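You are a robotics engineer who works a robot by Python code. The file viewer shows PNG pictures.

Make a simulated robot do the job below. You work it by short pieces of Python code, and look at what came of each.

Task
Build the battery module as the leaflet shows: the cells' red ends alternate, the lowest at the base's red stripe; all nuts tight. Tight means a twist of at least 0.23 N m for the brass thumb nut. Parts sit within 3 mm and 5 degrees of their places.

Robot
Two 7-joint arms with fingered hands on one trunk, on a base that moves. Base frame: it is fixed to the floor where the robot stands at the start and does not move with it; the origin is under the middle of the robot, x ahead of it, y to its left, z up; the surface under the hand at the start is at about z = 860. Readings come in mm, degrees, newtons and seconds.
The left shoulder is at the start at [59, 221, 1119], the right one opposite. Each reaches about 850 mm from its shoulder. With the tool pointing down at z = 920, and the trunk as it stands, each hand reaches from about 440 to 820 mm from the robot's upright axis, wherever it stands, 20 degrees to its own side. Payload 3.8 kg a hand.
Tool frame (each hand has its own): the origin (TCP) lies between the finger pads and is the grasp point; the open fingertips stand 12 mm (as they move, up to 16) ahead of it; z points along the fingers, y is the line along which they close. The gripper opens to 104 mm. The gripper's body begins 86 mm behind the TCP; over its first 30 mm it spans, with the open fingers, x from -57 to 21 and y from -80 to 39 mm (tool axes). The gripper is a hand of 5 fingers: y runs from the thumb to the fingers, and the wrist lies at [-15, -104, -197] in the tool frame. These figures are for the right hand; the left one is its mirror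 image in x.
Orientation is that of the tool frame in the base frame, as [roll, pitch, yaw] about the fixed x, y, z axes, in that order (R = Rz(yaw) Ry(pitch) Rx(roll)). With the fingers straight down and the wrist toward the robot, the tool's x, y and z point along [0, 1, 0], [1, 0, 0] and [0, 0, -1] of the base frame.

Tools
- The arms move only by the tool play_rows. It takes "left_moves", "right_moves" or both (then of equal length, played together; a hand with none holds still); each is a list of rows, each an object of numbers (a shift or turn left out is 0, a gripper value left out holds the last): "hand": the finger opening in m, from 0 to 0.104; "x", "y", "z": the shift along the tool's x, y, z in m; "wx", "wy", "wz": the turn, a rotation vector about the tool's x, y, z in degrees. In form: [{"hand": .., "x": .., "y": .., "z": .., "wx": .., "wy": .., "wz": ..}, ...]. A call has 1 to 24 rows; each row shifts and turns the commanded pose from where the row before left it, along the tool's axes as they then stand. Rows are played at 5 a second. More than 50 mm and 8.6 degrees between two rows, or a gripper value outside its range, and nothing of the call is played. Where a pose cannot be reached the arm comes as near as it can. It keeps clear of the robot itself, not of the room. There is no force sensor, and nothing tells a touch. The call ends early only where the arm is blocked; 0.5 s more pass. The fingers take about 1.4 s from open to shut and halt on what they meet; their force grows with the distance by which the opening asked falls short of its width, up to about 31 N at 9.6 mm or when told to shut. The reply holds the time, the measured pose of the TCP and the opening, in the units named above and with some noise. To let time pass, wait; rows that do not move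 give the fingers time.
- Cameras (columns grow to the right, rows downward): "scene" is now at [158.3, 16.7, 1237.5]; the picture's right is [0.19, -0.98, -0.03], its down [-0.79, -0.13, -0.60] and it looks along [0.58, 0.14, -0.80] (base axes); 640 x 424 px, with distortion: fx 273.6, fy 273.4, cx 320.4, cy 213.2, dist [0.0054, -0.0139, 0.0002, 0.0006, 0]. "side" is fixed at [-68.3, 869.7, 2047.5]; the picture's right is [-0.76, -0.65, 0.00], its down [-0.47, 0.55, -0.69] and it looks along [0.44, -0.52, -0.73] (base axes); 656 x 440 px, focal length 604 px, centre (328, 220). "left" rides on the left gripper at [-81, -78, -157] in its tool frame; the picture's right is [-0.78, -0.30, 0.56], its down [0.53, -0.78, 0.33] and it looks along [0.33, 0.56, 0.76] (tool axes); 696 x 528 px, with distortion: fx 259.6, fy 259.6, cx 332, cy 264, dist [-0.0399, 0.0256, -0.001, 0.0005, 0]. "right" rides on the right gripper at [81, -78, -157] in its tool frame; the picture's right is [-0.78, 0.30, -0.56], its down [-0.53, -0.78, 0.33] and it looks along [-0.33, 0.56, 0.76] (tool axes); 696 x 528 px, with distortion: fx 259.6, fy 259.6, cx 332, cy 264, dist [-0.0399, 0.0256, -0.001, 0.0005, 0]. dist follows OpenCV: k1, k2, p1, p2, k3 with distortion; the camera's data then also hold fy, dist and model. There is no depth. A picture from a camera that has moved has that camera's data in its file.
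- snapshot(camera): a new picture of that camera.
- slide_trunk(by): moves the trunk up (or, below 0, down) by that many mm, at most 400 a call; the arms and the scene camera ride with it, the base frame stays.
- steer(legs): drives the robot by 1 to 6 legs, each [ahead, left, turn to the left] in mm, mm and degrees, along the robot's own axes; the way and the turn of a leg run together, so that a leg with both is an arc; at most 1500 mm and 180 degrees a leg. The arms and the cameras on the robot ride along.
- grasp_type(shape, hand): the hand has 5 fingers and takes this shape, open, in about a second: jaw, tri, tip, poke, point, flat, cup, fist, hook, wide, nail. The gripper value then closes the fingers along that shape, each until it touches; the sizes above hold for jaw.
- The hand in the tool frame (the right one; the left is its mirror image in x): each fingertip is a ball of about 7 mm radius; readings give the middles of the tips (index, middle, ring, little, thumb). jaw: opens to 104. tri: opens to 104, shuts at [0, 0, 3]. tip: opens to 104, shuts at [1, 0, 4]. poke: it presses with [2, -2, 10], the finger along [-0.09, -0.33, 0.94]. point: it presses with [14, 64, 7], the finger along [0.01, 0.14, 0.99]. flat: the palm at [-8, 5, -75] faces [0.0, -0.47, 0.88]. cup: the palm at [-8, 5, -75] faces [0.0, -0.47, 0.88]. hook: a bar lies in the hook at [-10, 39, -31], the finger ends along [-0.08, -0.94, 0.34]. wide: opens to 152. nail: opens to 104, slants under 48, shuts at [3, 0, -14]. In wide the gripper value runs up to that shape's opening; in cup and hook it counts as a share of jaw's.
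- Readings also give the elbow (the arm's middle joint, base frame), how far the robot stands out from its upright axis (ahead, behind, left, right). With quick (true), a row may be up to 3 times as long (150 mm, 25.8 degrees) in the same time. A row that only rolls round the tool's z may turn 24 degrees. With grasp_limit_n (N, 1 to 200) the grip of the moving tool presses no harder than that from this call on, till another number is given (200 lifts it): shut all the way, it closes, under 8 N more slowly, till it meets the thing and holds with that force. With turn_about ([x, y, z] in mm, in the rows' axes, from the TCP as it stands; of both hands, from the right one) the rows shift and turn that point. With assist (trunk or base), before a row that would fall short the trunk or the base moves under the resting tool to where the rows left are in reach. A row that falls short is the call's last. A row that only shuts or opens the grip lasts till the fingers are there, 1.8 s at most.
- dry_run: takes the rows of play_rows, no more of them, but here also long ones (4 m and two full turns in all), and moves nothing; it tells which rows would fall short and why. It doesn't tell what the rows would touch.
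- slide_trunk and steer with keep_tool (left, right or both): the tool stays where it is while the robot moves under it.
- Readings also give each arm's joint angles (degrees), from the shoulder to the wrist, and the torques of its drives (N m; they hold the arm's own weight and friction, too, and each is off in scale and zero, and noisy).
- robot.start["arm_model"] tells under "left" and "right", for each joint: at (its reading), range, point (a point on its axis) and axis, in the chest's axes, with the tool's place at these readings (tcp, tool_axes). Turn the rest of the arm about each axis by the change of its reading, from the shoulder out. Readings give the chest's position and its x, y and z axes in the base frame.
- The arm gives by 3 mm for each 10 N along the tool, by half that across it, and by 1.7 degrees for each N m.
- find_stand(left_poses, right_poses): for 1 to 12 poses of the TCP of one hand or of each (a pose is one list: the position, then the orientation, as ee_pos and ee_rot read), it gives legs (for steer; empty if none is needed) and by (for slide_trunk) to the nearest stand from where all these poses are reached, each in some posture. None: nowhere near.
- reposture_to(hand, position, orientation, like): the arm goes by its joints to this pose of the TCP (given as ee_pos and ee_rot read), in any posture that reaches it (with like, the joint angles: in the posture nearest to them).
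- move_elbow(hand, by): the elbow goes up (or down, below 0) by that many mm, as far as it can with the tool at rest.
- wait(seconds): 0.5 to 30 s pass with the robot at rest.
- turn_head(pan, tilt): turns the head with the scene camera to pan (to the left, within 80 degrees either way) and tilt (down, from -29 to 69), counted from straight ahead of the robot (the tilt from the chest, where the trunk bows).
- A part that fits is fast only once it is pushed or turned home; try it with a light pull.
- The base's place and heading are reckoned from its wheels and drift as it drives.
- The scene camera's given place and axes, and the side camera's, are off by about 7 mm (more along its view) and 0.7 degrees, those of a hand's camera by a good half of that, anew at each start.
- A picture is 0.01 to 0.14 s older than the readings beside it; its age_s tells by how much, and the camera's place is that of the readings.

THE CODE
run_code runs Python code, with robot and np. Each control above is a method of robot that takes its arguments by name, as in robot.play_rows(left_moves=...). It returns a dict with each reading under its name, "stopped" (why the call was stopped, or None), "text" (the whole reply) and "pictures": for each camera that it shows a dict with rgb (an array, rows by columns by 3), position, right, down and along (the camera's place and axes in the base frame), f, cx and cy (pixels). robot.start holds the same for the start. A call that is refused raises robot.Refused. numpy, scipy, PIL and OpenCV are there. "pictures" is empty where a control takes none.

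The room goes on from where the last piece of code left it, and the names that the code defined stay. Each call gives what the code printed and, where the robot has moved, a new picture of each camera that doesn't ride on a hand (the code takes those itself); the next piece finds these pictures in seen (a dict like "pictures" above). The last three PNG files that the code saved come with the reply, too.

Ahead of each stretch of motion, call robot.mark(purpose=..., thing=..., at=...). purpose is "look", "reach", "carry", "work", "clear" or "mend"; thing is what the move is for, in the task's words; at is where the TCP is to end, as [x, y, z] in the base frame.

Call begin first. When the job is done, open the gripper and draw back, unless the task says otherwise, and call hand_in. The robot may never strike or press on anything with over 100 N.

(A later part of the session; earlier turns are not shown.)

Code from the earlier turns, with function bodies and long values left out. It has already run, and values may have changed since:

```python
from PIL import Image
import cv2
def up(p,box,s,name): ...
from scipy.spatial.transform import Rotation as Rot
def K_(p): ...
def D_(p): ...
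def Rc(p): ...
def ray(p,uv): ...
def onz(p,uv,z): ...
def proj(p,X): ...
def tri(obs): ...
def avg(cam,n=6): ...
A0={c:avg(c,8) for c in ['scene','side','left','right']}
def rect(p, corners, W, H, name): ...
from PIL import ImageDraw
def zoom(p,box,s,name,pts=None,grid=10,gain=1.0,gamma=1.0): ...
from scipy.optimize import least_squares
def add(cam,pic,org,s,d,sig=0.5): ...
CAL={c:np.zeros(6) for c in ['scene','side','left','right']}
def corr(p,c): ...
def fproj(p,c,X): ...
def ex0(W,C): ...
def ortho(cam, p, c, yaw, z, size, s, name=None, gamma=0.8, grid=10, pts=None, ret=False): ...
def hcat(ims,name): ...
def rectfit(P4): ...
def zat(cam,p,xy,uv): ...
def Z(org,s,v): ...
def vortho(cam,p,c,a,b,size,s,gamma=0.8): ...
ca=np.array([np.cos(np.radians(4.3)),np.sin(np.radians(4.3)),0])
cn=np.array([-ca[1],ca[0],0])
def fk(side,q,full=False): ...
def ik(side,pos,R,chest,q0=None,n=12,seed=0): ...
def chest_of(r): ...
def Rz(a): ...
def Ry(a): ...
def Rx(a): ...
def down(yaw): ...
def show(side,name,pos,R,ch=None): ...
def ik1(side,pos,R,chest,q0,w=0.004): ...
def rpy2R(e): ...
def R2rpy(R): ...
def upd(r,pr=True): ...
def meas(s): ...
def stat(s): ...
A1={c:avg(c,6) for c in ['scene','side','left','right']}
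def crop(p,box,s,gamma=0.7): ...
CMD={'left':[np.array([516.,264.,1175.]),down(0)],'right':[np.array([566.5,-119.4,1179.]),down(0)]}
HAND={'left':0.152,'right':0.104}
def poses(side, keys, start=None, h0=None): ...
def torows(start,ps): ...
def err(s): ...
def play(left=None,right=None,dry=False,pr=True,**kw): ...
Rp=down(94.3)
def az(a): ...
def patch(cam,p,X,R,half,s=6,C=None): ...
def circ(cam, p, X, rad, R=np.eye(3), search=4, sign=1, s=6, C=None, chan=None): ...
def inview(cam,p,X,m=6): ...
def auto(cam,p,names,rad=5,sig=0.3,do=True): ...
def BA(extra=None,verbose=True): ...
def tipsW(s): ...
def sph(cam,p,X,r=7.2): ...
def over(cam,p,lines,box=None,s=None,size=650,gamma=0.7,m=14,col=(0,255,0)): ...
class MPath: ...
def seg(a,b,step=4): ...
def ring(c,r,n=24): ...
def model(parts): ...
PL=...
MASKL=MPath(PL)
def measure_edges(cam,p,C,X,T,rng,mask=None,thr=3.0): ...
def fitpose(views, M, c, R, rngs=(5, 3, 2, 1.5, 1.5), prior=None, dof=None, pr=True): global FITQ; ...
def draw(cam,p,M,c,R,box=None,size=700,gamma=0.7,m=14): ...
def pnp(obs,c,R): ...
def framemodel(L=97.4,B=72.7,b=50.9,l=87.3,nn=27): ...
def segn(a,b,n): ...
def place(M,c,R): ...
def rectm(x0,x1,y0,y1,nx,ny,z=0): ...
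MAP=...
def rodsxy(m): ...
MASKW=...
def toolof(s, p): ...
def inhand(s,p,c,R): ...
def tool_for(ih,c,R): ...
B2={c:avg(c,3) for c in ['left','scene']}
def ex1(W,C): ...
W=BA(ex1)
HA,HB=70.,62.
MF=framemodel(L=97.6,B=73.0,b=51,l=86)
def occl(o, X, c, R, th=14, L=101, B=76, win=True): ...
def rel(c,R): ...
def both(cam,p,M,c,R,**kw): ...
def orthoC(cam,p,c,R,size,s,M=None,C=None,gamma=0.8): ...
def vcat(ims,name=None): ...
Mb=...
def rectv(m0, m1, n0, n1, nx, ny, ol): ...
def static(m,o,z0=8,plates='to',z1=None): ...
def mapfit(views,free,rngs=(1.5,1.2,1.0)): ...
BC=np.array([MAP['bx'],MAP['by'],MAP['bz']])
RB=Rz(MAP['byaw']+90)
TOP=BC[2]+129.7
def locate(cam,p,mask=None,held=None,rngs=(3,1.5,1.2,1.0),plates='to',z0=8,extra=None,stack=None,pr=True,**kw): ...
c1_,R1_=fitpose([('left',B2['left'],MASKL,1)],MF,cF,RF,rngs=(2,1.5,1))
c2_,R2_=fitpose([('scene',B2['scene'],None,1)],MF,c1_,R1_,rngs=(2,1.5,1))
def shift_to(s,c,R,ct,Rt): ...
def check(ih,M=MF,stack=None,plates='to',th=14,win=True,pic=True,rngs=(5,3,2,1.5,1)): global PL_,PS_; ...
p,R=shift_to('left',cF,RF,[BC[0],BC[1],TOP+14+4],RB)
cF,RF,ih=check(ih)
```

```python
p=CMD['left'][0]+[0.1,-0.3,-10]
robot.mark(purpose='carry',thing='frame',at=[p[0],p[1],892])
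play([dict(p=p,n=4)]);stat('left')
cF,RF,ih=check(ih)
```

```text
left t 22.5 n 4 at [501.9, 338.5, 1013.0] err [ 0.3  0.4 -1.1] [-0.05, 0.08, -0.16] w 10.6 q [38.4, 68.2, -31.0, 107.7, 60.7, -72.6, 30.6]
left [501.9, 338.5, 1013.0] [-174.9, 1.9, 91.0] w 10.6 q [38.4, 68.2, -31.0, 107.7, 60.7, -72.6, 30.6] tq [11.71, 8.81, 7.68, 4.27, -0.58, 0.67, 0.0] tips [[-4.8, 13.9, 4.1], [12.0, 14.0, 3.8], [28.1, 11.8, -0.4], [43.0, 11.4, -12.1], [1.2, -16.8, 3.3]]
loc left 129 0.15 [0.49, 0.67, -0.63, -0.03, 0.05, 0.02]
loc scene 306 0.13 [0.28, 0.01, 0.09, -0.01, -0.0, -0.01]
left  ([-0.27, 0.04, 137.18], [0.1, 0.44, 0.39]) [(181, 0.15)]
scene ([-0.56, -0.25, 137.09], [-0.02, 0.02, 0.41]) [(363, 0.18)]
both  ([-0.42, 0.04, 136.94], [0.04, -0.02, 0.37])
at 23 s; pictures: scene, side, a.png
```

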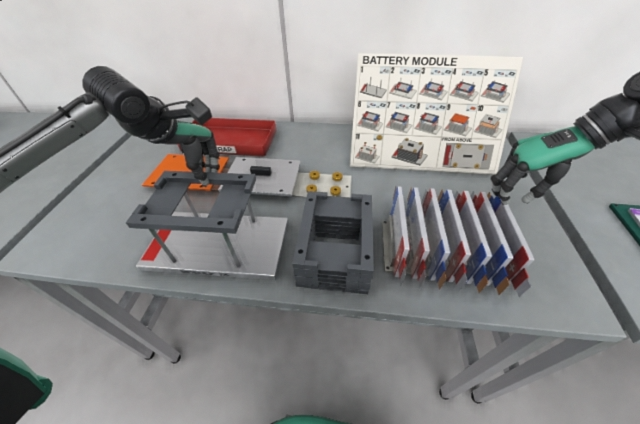

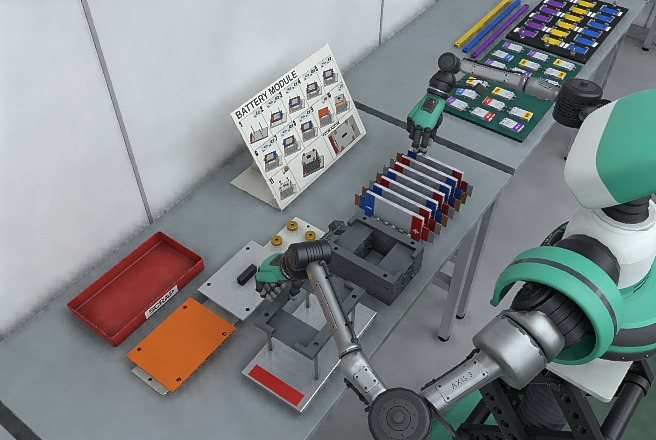

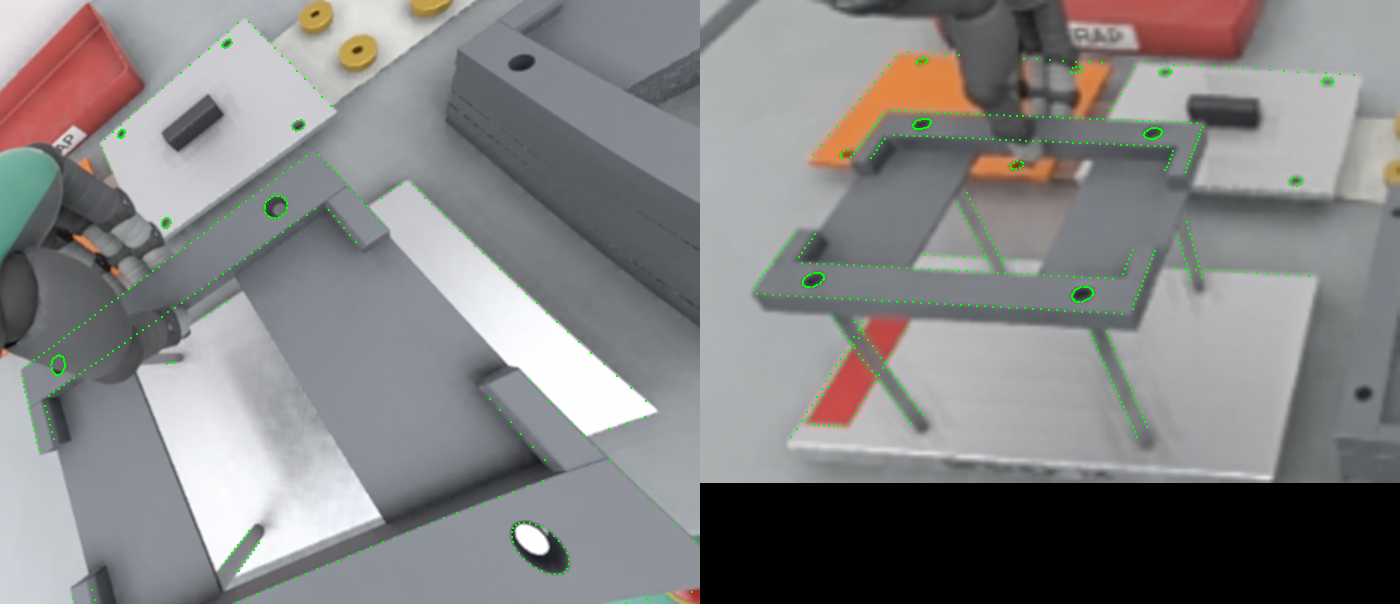

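```python
p=CMD['left'][0]+[0.3,0,-60]
play([dict(p=p,n=5)]);stat('left')
cF,RF,ih=check(ih,pic=False)
if abs(cF[2]-BC[2]-77)<3 and np.abs(rel(cF,RF)[1]).max()<2.5:
    d=cF[2]-BC[2]-14-1.2;p=CMD['left'][0]
    play([dict(p=p-[0,0,d-8],n=4),dict(p=p-[0,0,d],n=2)]);stat('left')
    cF,RF,ih=check(ih)
```

```text
left t 24.1 n 5 at [502.8, 339.0, 952.7] err [ 0.9  0.9 -1.4] [0.05, 0.18, -0.16] w 10.5 q [32.7, 66.7, -33.4, 105.3, 56.0, -65.1, 31.1]
left [502.8, 339.0, 952.7] [-174.8, 1.8, 91.0] w 10.5 q [32.7, 66.7, -33.4, 105.3, 56.0, -65.1, 31.1] tq [11.62, 9.19, 7.83, 4.64, -0.55, 0.65, -0.02] tips [[-4.8, 13.9, 4.1], [12.0, 14.0, 3.8], [28.1, 11.8, -0.4], [43.0, 11.4, -12.1], [1.2, -16.8, 3.3]]
loc left 117 0.21 [0.12, 0.62, 0.46, -0.06, 0.03, 0.02]
loc scene 226 0.17 [0.17, 0.07, 0.01, -0.01, 0.01, -0.02]
left  ([0.34, 0.61, 76.44], [0.09, -0.3, 0.17]) [(164, 0.16)]
scene ([0.8, 1.18, 75.93], [0.15, 0.14, 0.21]) [(347, 0.15)]
both  ([0.45, 0.68, 76.56], [0.06, 0.1, 0.18])
left t 25.5 n 6 at [504.2, 339.1, 893.5] err [2.3 1.  0.7] [0.05, 0.08, -0.06] w 10.5 q [28.3, 63.6, -35.9, 101.1, 50.8, -58.3, 31.3]
left [504.2, 339.1, 893.5] [-174.9, 1.8, 91.1] w 10.5 q [28.3, 63.6, -35.9, 101.1, 50.8, -58.3, 31.3] tq [10.98, 8.63, 6.54, 4.5, -0.42, 0.48, -0.07] tips [[-4.8, 13.9, 4.1], [11.7, 12.7, 3.8], [28.1, 11.8, -0.4], [43.0, 11.4, -12.1], [1.2, -16.8, 3.3]]
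loc left 199 0.2 [0.01, -0.83, -0.51, 0.03, 0.0, -0.03]
loc scene 335 0.16 [0.32, -0.01, -0.03, -0.01, 0.0, -0.0]
left  ([0.38, 0.06, 16.28], [0.03, -1.2, 0.16]) [(164, 0.25)]
scene ([-0.31, -0.48, 17.41], [-0.43, -0.24, 0.12]) [(338, 0.16)]
both  ([0.63, 0.22, 16.14], [-0.35, -0.4, 0.13])
at 25 s; pictures: scene, side, a.png
```

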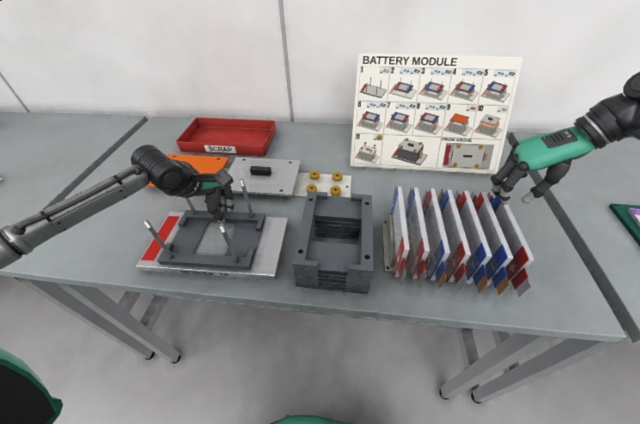

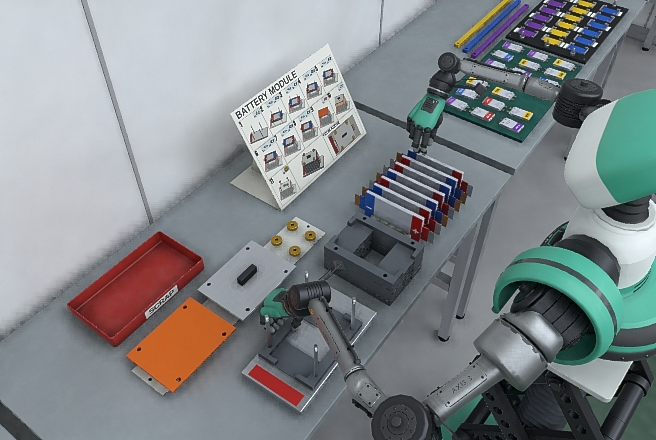

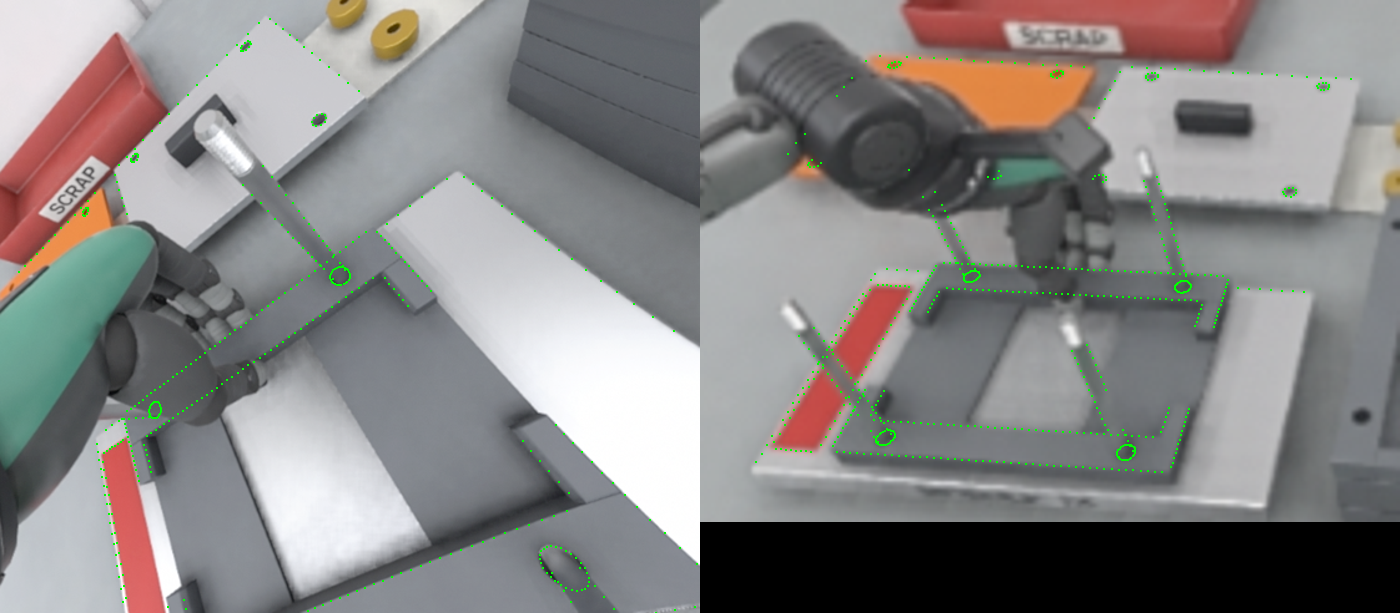

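```python
CL,CW,CT,CP=84.,49.,4.8,56.
def cellmodel(o,c,R,tabs=True):
    ol=(o-c)@R;z=CT*np.sign(ol[2]);ps=[]
    for sx in(1,-1):
        ps+=[seg([sx*CP,-CW+2,z],[sx*CP,CW-2,z],3)]
        for sy in(1,-1):
            ps+=[seg([sx*(CP+2),sy*CW,z],[sx*(CL-2),sy*CW,z],2.5),seg([sx*CL,sy*26,z],[sx*CL,sy*(CW-2),z],2.5)]
    for sy in(1,-1):
        if sy*ol[1]<CW: ps+=[seg([-CP+2,sy*CW,z],[CP-2,sy*CW,z],5)]
        else: ps+=[seg([-CL+2,sy*CW,-z],[CL-2,sy*CW,-z],5)]
    return model(ps)
PR=PL.copy();PR[:,0]=664-PR[:,0];PR=np.vstack([[(720,305)],PR[1:-1],[(720,540)]]);MASKR=MPath(PR)
CELL={i:(W[f'c{i}F']+W[f'c{i}N'])/2 for i in range(1,8)}
for i in CELL: d=W[f'c{i}F']-W[f'c{i}N'];print(i,CELL[i],np.degrees(np.arctan2(d[1],d[0])).round(2),np.linalg.norm(d).round(1))
Rcell0=np.array([-ca,[0,0,-1],-cn]).T;print(np.linalg.det(Rcell0))
PR_=avg('right',3)
c=CELL[7]-[0,0,CW];M=cellmodel(PR_['position'],c,Rcell0);M2=cellmodel(PS_['position'],c,Rcell0)
c7,R7=fitpose([('right',PR_,MASKR,1)],M,c,Rcell0,rngs=(2,1.5,1),prior=lambda c2,R2:np.r_[(c2-c)/1.5,np.degrees(Rot.from_matrix(R2@Rcell0.T).as_rotvec())/0.5]);print(c7-c,np.degrees(Rot.from_matrix(R7@Rcell0.T).as_rotvec()))
vcat([draw('right',PR_,M,c7,R7,size=1000),orthoC('right',PR_,c7+R7@[0,0,CT],R7,(250,120),4,M)],'a.png')
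```

```text
1 [505.5 -59.8 970.2] 4.35 167.8
2 [508.  -94.5 970.2] 4.37 167.5
3 [ 510.3 -129.2  970.2] 4.16 166.9
4 [ 512.9 -163.9  970.2] 4.13 167.2
5 [ 515.2 -198.6  970.2] 4.27 167.2
6 [ 517.9 -233.5  970.2] 4.38 167.5
7 [ 520.5 -268.   970.4] 4.07 167.1
1.0
fit [(141, 0.14)] c [520.2, -269.48, 920.5] rpy [-90.46, 0.0, -176.11]
[-0.3 -1.5 -0.9] [ 0.5  0.  -0.4]
at 25 s; pictures: a.png
```

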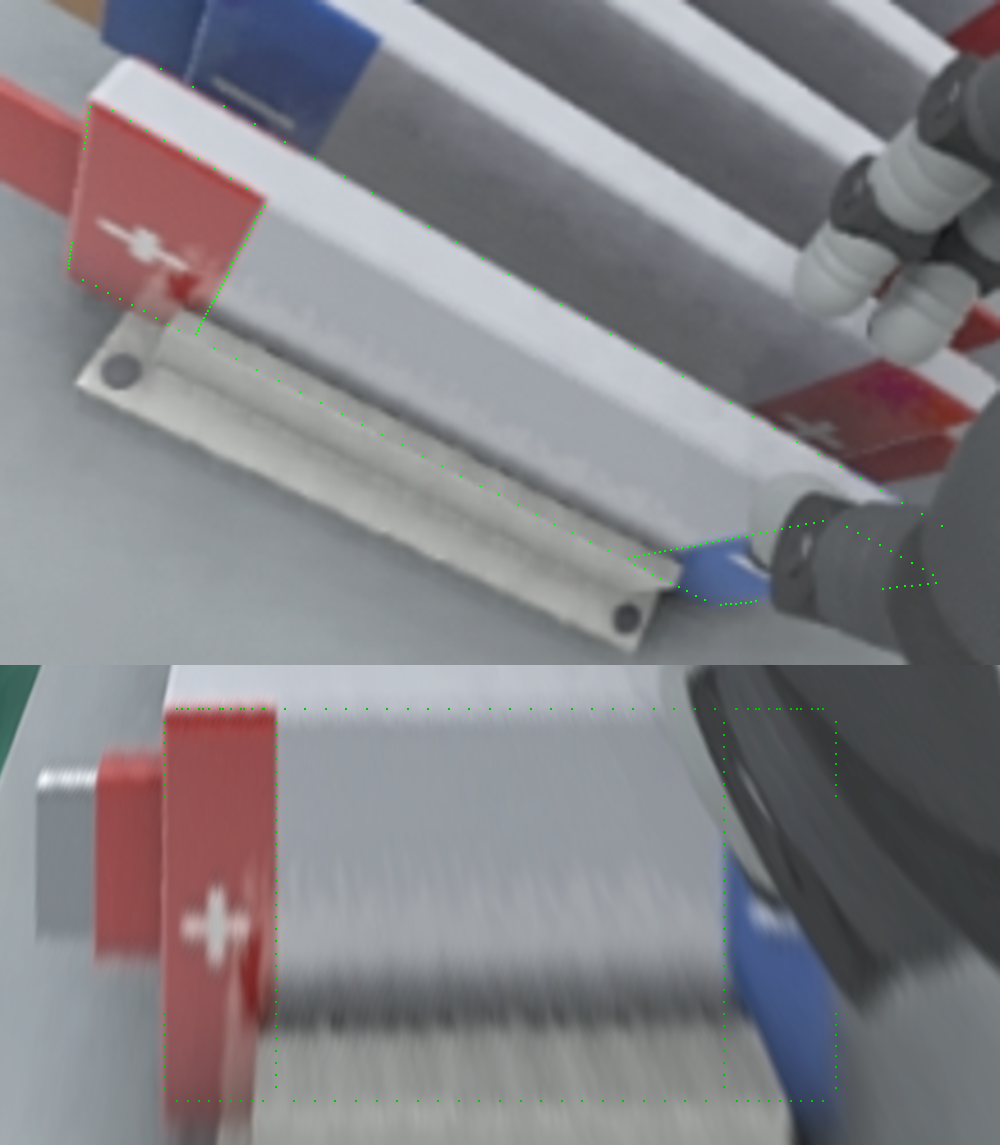

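```python
CELL={i:np.array([505.5,-60.2,970.])-(i-1)*34.75*cn for i in range(1,8)};print(CELL[7])
U0=38
def pickpose(i,side=1):
    # side=1: fingers go in the gap, -1: thumb goes in the gap
    R=down(94.25)@Rx(-10*side);g=CELL[i]+U0*ca-side*0.6*cn;g[2]=954.3
    return g,R
g,Rg=pickpose(7)
pl=CMD['left'][0]
L=[dict(h=0.036,n=3),dict(p=pl+[0,0,12],n=1),dict(p=pl+[0,0,150],n=5)]
Rr_=[dict(p=g-1.2*cn+[0,0,32],R=Rg,h=0.018,n=4),dict(p=g-1.2*cn,n=5)]
robot.mark(purpose='reach',thing='cell',at=g.round().tolist())
play(L,Rr_);stat('right')
PR_=avg('right',2);PS_=avg('scene',2)
hcat([crop(PR_,(150,180,450,420),2.5),crop(PS_,(440,130,570,270),4.3)],'a.png')
```

```text
[ 521.1 -268.1  970. ]
left t 28.4 n 9 at [503.1, 338.2, 1040.8] err [ 1.2  0.1 -2. ] [0.05, -0.02, -0.05] w 36.6 q [41.2, 66.7, -28.9, 107.5, 61.5, -77.3, 29.6]
right t 28.4 n 9 at [558.8, -265.8, 964.1] err [-0.4  1.3  9.8] [1.16, -0.72, -0.04] w 18.6 q [74.6, 39.6, -72.4, 42.6, 124.5, -87.1, -97.0]
right [558.8, -265.8, 964.1] [168.9, 0.8, -175.8] w 18.6 q [74.6, 39.6, -72.4, 42.6, 124.5, -87.1, -97.0] tq [8.71, 0.91, 2.28, -0.73, -1.19, 0.48, -0.12] tips [[8.6, 16.1, 4.3], [-8.3, 15.9, 3.9], [-25.2, -7.2, -54.3], [-36.1, -8.3, -62.6], [0.4, -17.2, 2.9]]
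at 28 s; pictures: scene, side, a.png
```

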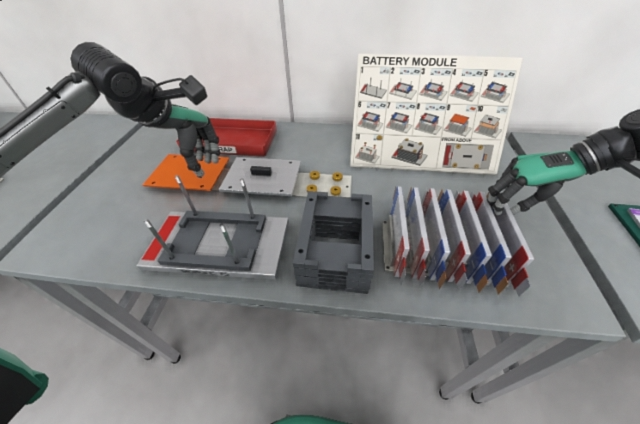

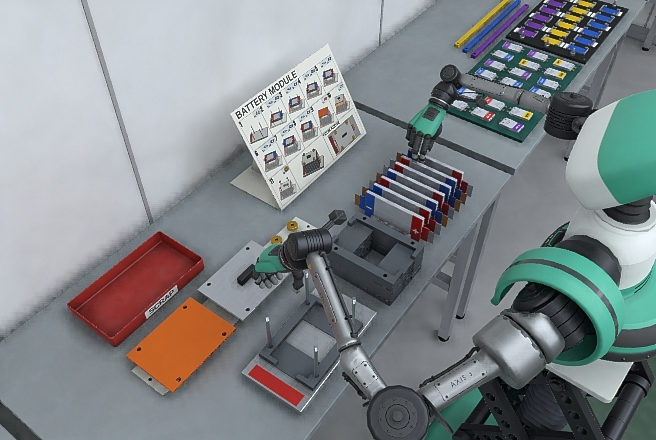

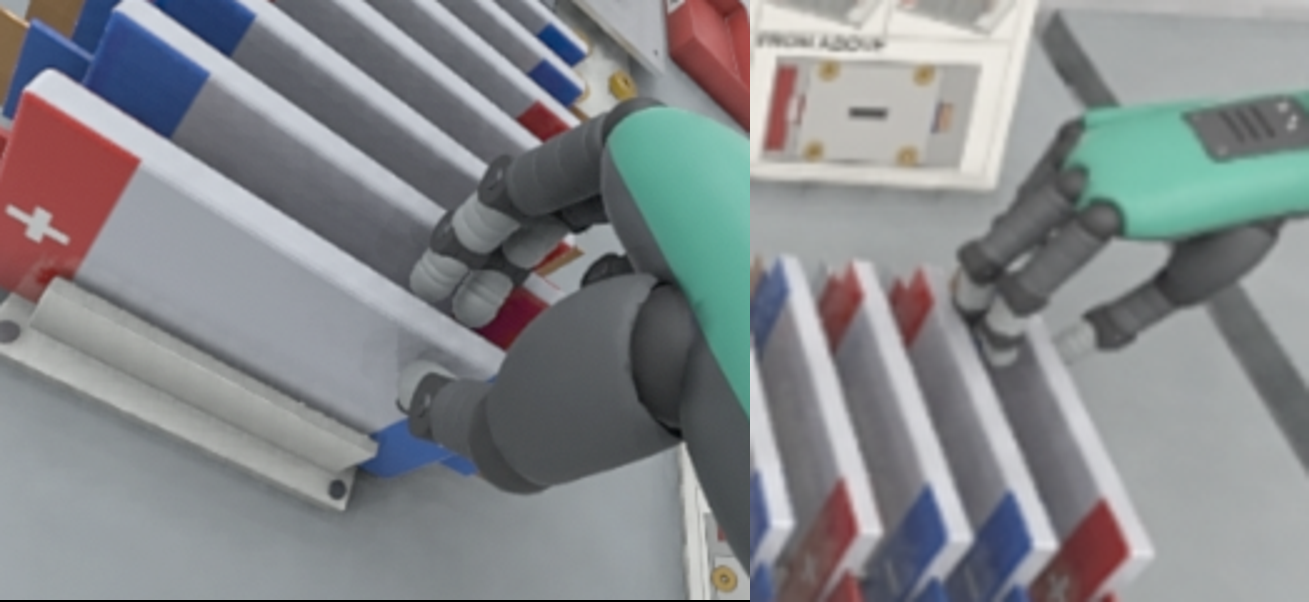

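```python
def pickpose(i,side=1,tilt=18,h=11.):
    R=down(94.25)@Rx(-tilt*side);top=CELL[i]+U0*ca-[0,0,h]
    ent=top+side*13.6*cn-R@[0,side*15.6,3.8];cl=top+side*11.8*cn-R@[0,side*12.2,3.8]
    return ent,cl,R
ent,cl,Rg=pickpose(7);print(ent,cl)
robot.mark(purpose='mend',thing='cell',at=ent.round().tolist())
play(right=[dict(p=CMD['right'][0]+[0,0,12],n=1),dict(p=ent+[0,0,5],R=Rg,h=0.017,n=2),dict(p=ent,n=2)]);stat('right')
PR_=avg('right',2);PS_=avg('scene',2)
hcat([crop(PR_,(150,180,450,420),2.5),crop(PS_,(440,130,570,270),4.3)],'a.png')
```

```text
[ 559.2 -267.7  957.8] [ 559.1 -266.2  958.8]
right t 29.8 n 5 at [559.0, -268.1, 957.3] err [-0.2 -0.4 -0.5] [-0.09, -0.11, -0.05] w 17.5 q [73.1, 35.6, -69.2, 32.0, 127.8, -92.4, -102.7]
right [559.0, -268.1, 957.3] [162.1, 0.1, -175.8] w 17.5 q [73.1, 35.6, -69.2, 32.0, 127.8, -92.4, -102.7] tq [15.55, 1.51, 5.1, 0.17, 0.85, -0.17, -0.09] tips [[9.0, 14.6, 3.6], [-8.1, 14.7, 4.2], [-25.2, -7.2, -54.3], [-36.1, -8.3, -62.6], [0.4, -17.2, 2.9]]
at 30 s; pictures: scene, side, a.png
```

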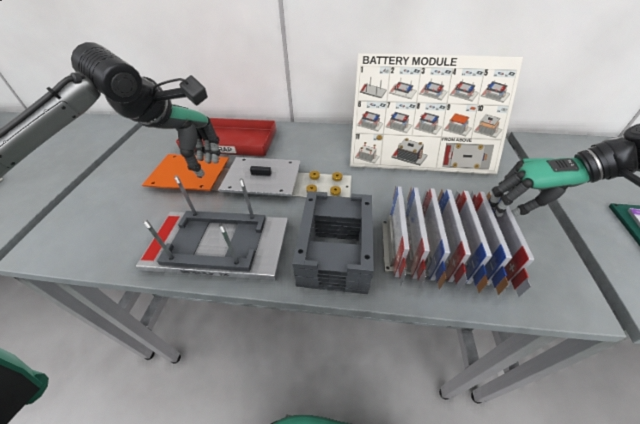

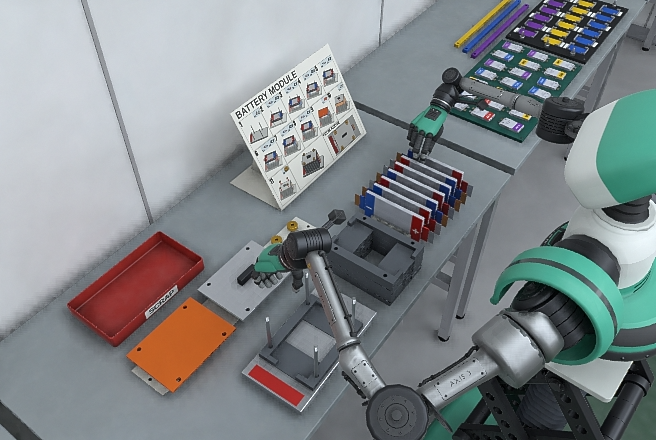

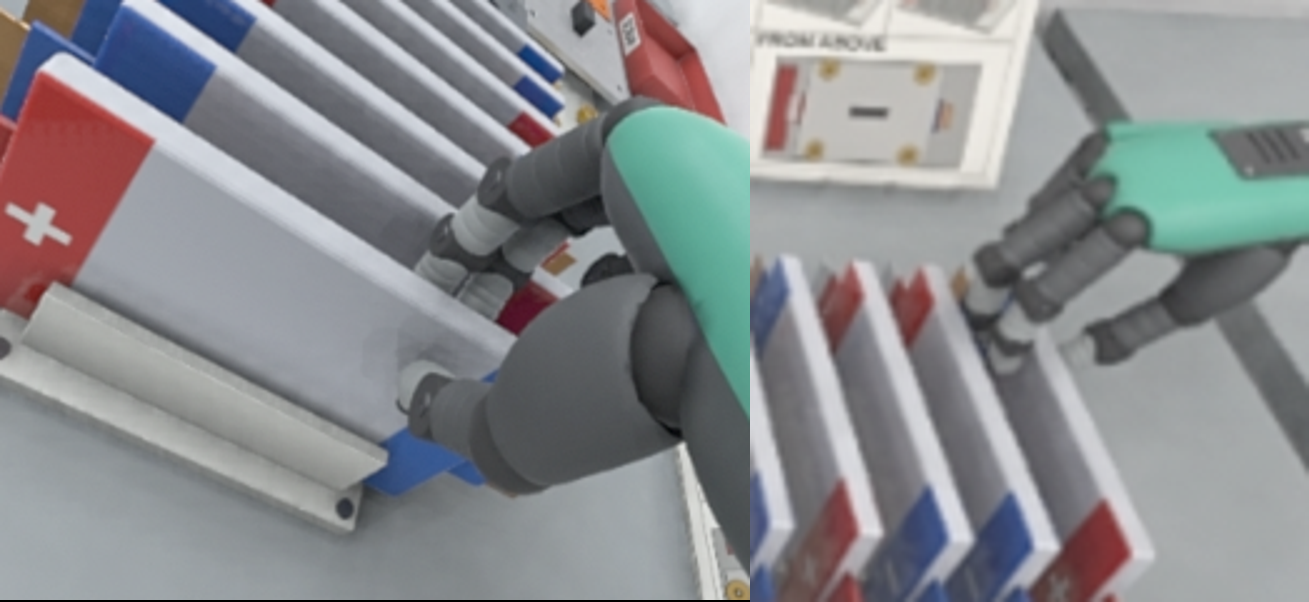

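```python
robot.mark(purpose='reach',thing='cell',at=cl.round().tolist())
r=upd(robot.grasp_type(shape='tri',hand='left'));HAND['left']=0.104
play(right=[dict(p=cl-[0,0,1],h=0.010,n=2),dict(h=0.0,n=1),dict(n=1)]);stat('right')
robot.mark(purpose='carry',thing='cell',at=(cl+[0,0,115]).round().tolist())
play(right=[dict(p=cl+[0,0,5],n=1),dict(p=cl+[0,0,45],n=3)]);stat('right');stat('left')
PR_=avg('right',2);PS_=avg('scene',2)
c=CELL[7]-[0,0,CW-45];M=cellmodel(PR_['position'],c,Rcell0)
hcat([draw('right',PR_,M,c,Rcell0,box=(100,130,480,460)),draw('scene',PS_,cellmodel(PS_['position'],c,Rcell0),c,Rcell0,box=(440,130,590,300))],'a.png')
```

```text
t 30.7 stopped None
right t 32.3 n 4 at [560.3, -267.1, 956.9] err [ 1.2 -0.9 -0.9] [-0.49, -0.14, -0.25] w 9.8 q [73.0, 35.8, -69.2, 32.8, 127.6, -92.0, -102.3]
right [560.3, -267.1, 956.9] [162.5, 0.1, -176.0] w 9.8 q [73.0, 35.8, -69.2, 32.8, 127.6, -92.0, -102.3] tq [16.73, 0.48, 6.47, 0.25, 1.6, -0.03, -0.04] tips [[10.6, 9.6, 3.1], [-14.0, 9.8, 3.4], [-24.9, -6.0, -64.5], [-36.6, -6.5, -70.1], [0.0, -10.1, 1.6]]
right t 33.6 n 4 at [560.0, -267.5, 1003.1] err [ 0.9 -1.3 -0.7] [-0.38, -0.33, 0.05] w 8.5 q [76.6, 39.7, -70.9, 39.6, 129.8, -92.3, -97.1]
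right [560.0, -267.5, 1003.1] [162.4, 0.3, -175.7] w 8.5 q [76.6, 39.7, -70.9, 39.6, 129.8, -92.3, -97.1] tq [17.41, 1.41, 7.94, 0.38, 1.84, -0.09, 0.19] tips [[9.4, 8.6, 3.0], [-10.0, 10.3, 2.4], [-24.7, -4.7, -66.5], [-37.4, -4.8, -69.4], [-0.2, -10.5, 2.6]]
left [503.9, 337.4, 1041.1] [-174.9, 1.8, 91.1] w 101.8 q [41.0, 66.6, -29.0, 107.4, 61.4, -77.2, 29.6] tq [11.09, 7.36, 6.66, 3.54, -0.55, 0.61, -0.06] tips [[-9.2, 58.1, 3.0], [9.3, 59.3, 3.7], [24.9, -7.0, -55.6], [37.7, -7.9, -62.7], [0.4, -60.4, 1.8]]
at 34 s; pictures: scene, side, a.png
```

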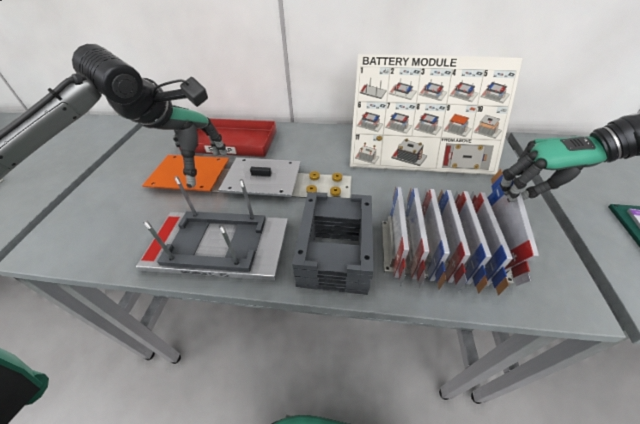

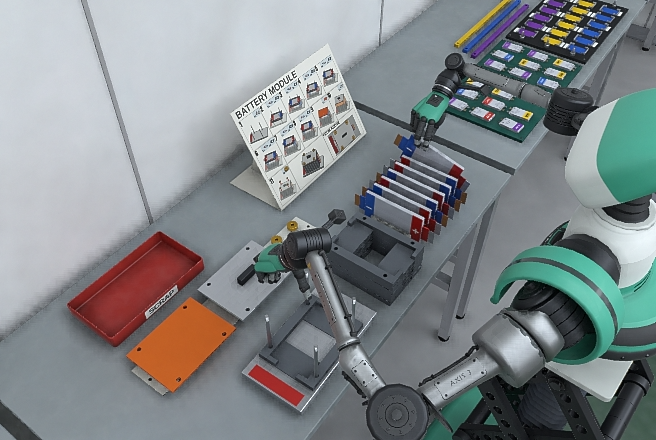

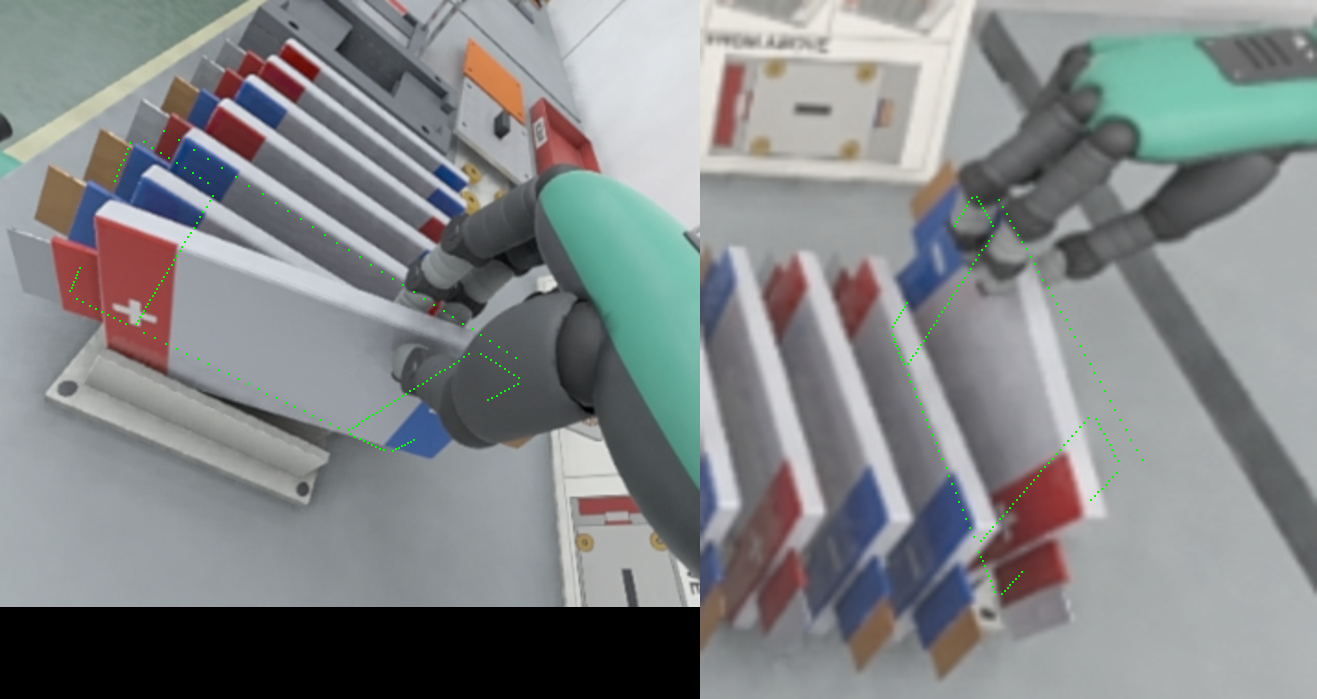

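```python
org=(100,130);s_=700/380
c,R=pnp([('right',PR_,[CL,-CW,CT],Z(org,s_,(97,214))),('right',PR_,[CP,-CW,CT],Z(org,s_,(178,246))),('right',PR_,[-CL,CW,CT],Z(org,s_,(432,458))),('right',PR_,[-CP,CW,CT],Z(org,s_,(386,441))),
  ('scene',PS_,[CL,-CW,-CT],Z((440,130),700/170,(386,517))),('scene',PS_,[CP,-CW,-CT],Z((440,130),700/170,(368,454)))],CELL[7]-[0,0,CW-45],Rcell0)
M=cellmodel(PR_['position'],c,R);c,R=fitpose([('right',PR_,MASKR,1),('scene',PS_,None,0.7,cellmodel(PS_['position'],c,R))],M,c,R,rngs=(2,1.5,1))
print('rot in cell axes',np.degrees(Rot.from_matrix(Rcell0.T@R).as_rotvec()),'corners',c+np.array([[CL,CW,0],[-CL,CW,0],[52,CW,0]])@R.T)
print('tips in cell',(tipsW('right')[[0,1,4]]-c)@R)
hcat([draw('right',PR_,M,c,R,box=(100,130,480,460)),draw('scene',PS_,cellmodel(PS_['position'],c,R),c,R,box=(440,130,590,300))],'a.png')
cC,RC=c,R
```

```text
fit [(73, 0.18), (137, 0.59)] c [531.57, -268.21, 956.0] rpy [-95.66, 16.83, -176.15]
rot in cell axes [-5.6 -0.4 16.8] corners [[ 465.1 -267.8  885. ]
 [ 625.6 -257.   933.6]
 [ 495.7 -265.8  894.3]]
tips in cell [[-31.7 -38.3 -11.7]
 [-50.6 -33.7 -12.8]
 [-39.5 -32.2   7.3]]
at 34 s; pictures: a.png
```

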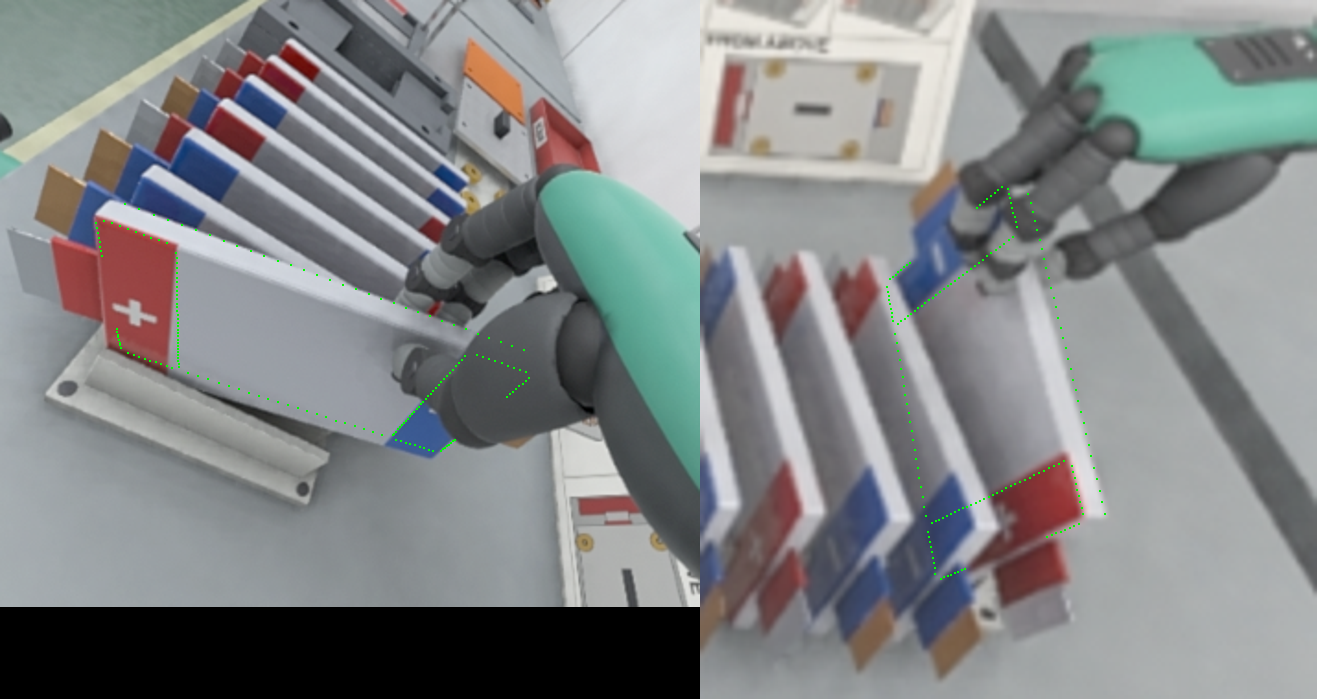

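```python
p=CMD['right'][0]
ihC=inhand('right',PR_,cC,RC)
robot.mark(purpose='carry',thing='cell',at=(p+[-15,5,125]).round().tolist())
play(right=[dict(p=p+[0,0,30],n=2),dict(p=p+[-15,5,125],R=Rp@Rx(-12),n=5)]);stat('right')
PR_=avg('right',2);PS_=avg('scene',2)
tp,tR=toolof('right',PR_);c,R=tp+tR@ihC[0],tR@ihC[1]
hcat([draw('right',PR_,cellmodel(PR_['position'],c,R),c,R,box=(100,130,480,460)),draw('scene',PS_,cellmodel(PS_['position'],c,R),c,R,box=(440,60,610,230))],'a.png')
```

```text
right t 35.5 n 7 at [546.1, -262.1, 1128.2] err [ 2.  -0.9 -0.6] [-0.11, 0.19, 0.0] w 9.4 q [88.9, 46.2, -70.9, 54.7, 127.4, -95.9, -79.5]
right [546.1, -262.1, 1128.2] [168.1, -0.2, -175.7] w 9.4 q [88.9, 46.2, -70.9, 54.7, 127.4, -95.9, -79.5] tq [16.79, -0.66, 9.2, -0.62, 1.63, 0.38, 0.06] tips [[3.3, 9.8, 2.8], [-12.4, 8.0, 1.6], [-24.7, -4.7, -66.5], [-37.4, -4.8, -69.4], [-0.2, -10.5, 2.6]]
at 35 s; pictures: scene, side, a.png
```

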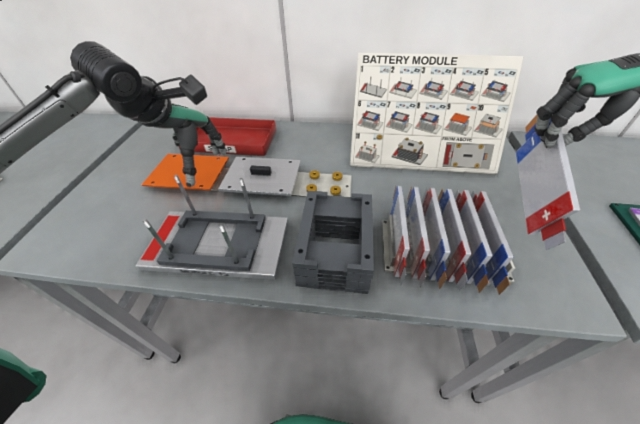

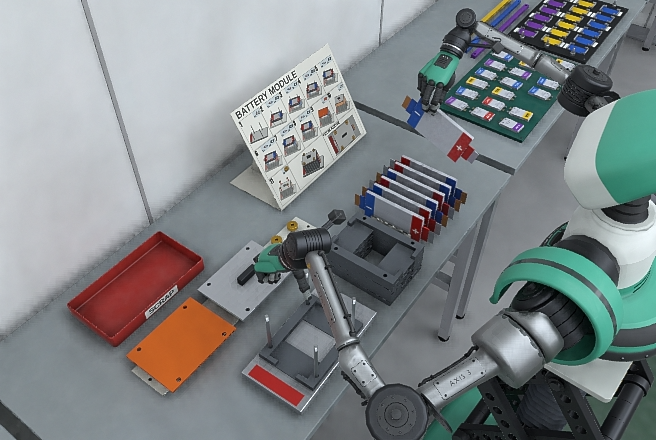

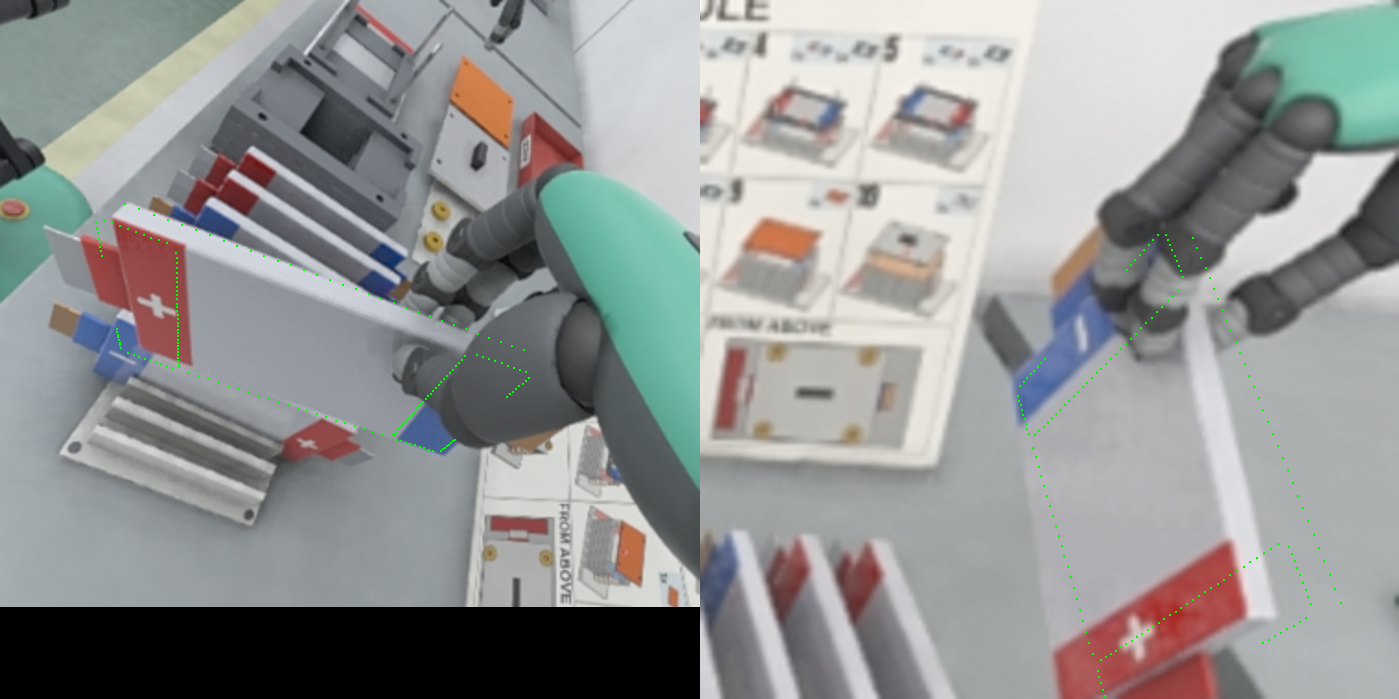

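```python
org=(100,130);s_=700/380;o2=(440,60);s2=700/170
c,R=pnp([('right',PR_,[CL,-CW,CT],Z(org,s_,(112,219))),('right',PR_,[CP,-CW,CT],Z(org,s_,(185,245))),('right',PR_,[CL,CW,CT],Z(org,s_,(141,344))),('right',PR_,[CP,CW,CT],Z(org,s_,(192,365))),('right',PR_,[-CL,CW,CT],Z(org,s_,(445,456))),('right',PR_,[-CP,CW,CT],Z(org,s_,(398,439))),
  ('scene',PS_,[CL,-CW,-CT],Z(o2,s2,(548,620))),('scene',PS_,[CP,-CW,-CT],Z(o2,s2,(532,540))),('scene',PS_,[CP,CW,-CT],Z(o2,s2,(355,651))),('scene',PS_,[-CP,CW,-CT],Z(o2,s2,(322,425)))],c,R)
def fitcell(views,c,R,rngs=(3,2,1.5,1),pr=True,prior=None):
    vs=[(cam,p,mask,w,cellmodel(p['position'],c,R)) for cam,p,mask,w in views]
    return fitpose(vs,None,c,R,rngs=rngs,pr=pr,prior=prior)
def drawcell(cam,p,c,R,**kw): return draw(cam,p,cellmodel(p['position'],c,R),c,R,**kw)
for CW in [48,49,50,51]:
    c1,R1=fitcell([('right',PR_,MASKR,1)],c,R);c2,R2=fitcell([('scene',PS_,None,1)],c,R)
CW=49.5
c,R=fitcell([('right',PR_,MASKR,1),('scene',PS_,None,1)],c,R)
print('rot in cell axes',np.degrees(Rot.from_matrix(Rcell0.T@R).as_rotvec()),'tips in cell',(tipsW('right')[[0,1,4]]-c)@R)
hcat([drawcell('right',PR_,c,R),drawcell('scene',PS_,c,R)],'a.png')
vcat([orthoC('right',PR_,c+R@[0,0,CT],R,(250,130),4.5,cellmodel(PR_['position'],c,R)),orthoC('scene',PS_,c-R@[0,0,CT],R,(250,130),4.5,cellmodel(PS_['position'],c,R))],'b.png')
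cC,RC=c,R
```

```text
fit [(128, 0.15)] c [519.98, -264.17, 1079.89] rpy [-90.07, 19.03, -177.73]
fit [(167, 0.17)] c [518.79, -258.05, 1083.77] rpy [-91.34, 18.6, -179.31]
fit [(127, 0.12)] c [520.28, -264.7, 1080.61] rpy [-90.87, 18.56, -177.43]
fit [(172, 0.18)] c [522.17, -260.43, 1081.22] rpy [-90.73, 19.12, -178.94]
fit [(123, 0.12)] c [520.52, -265.2, 1081.2] rpy [-91.64, 18.15, -177.24]
fit [(174, 0.16)] c [524.11, -261.71, 1079.78] rpy [-89.97, 19.53, -178.6]
fit [(127, 0.19)] c [520.76, -265.43, 1081.38] rpy [-92.29, 17.86, -177.12]
fit [(176, 0.17)] c [526.23, -263.15, 1078.24] rpy [-89.22, 20.06, -178.22]
fit [(121, 0.25), (132, 0.28)] c [519.79, -262.69, 1076.86] rpy [-90.51, 19.72, -178.17]
rot in cell axes [-0.1  2.4 19.7] tips in cell [[-38.3 -40.  -10.1]
 [-53.4 -35.4  -8.7]
 [-41.1 -34.9   9.7]]
at 35 s; pictures: a.png, b.png
```

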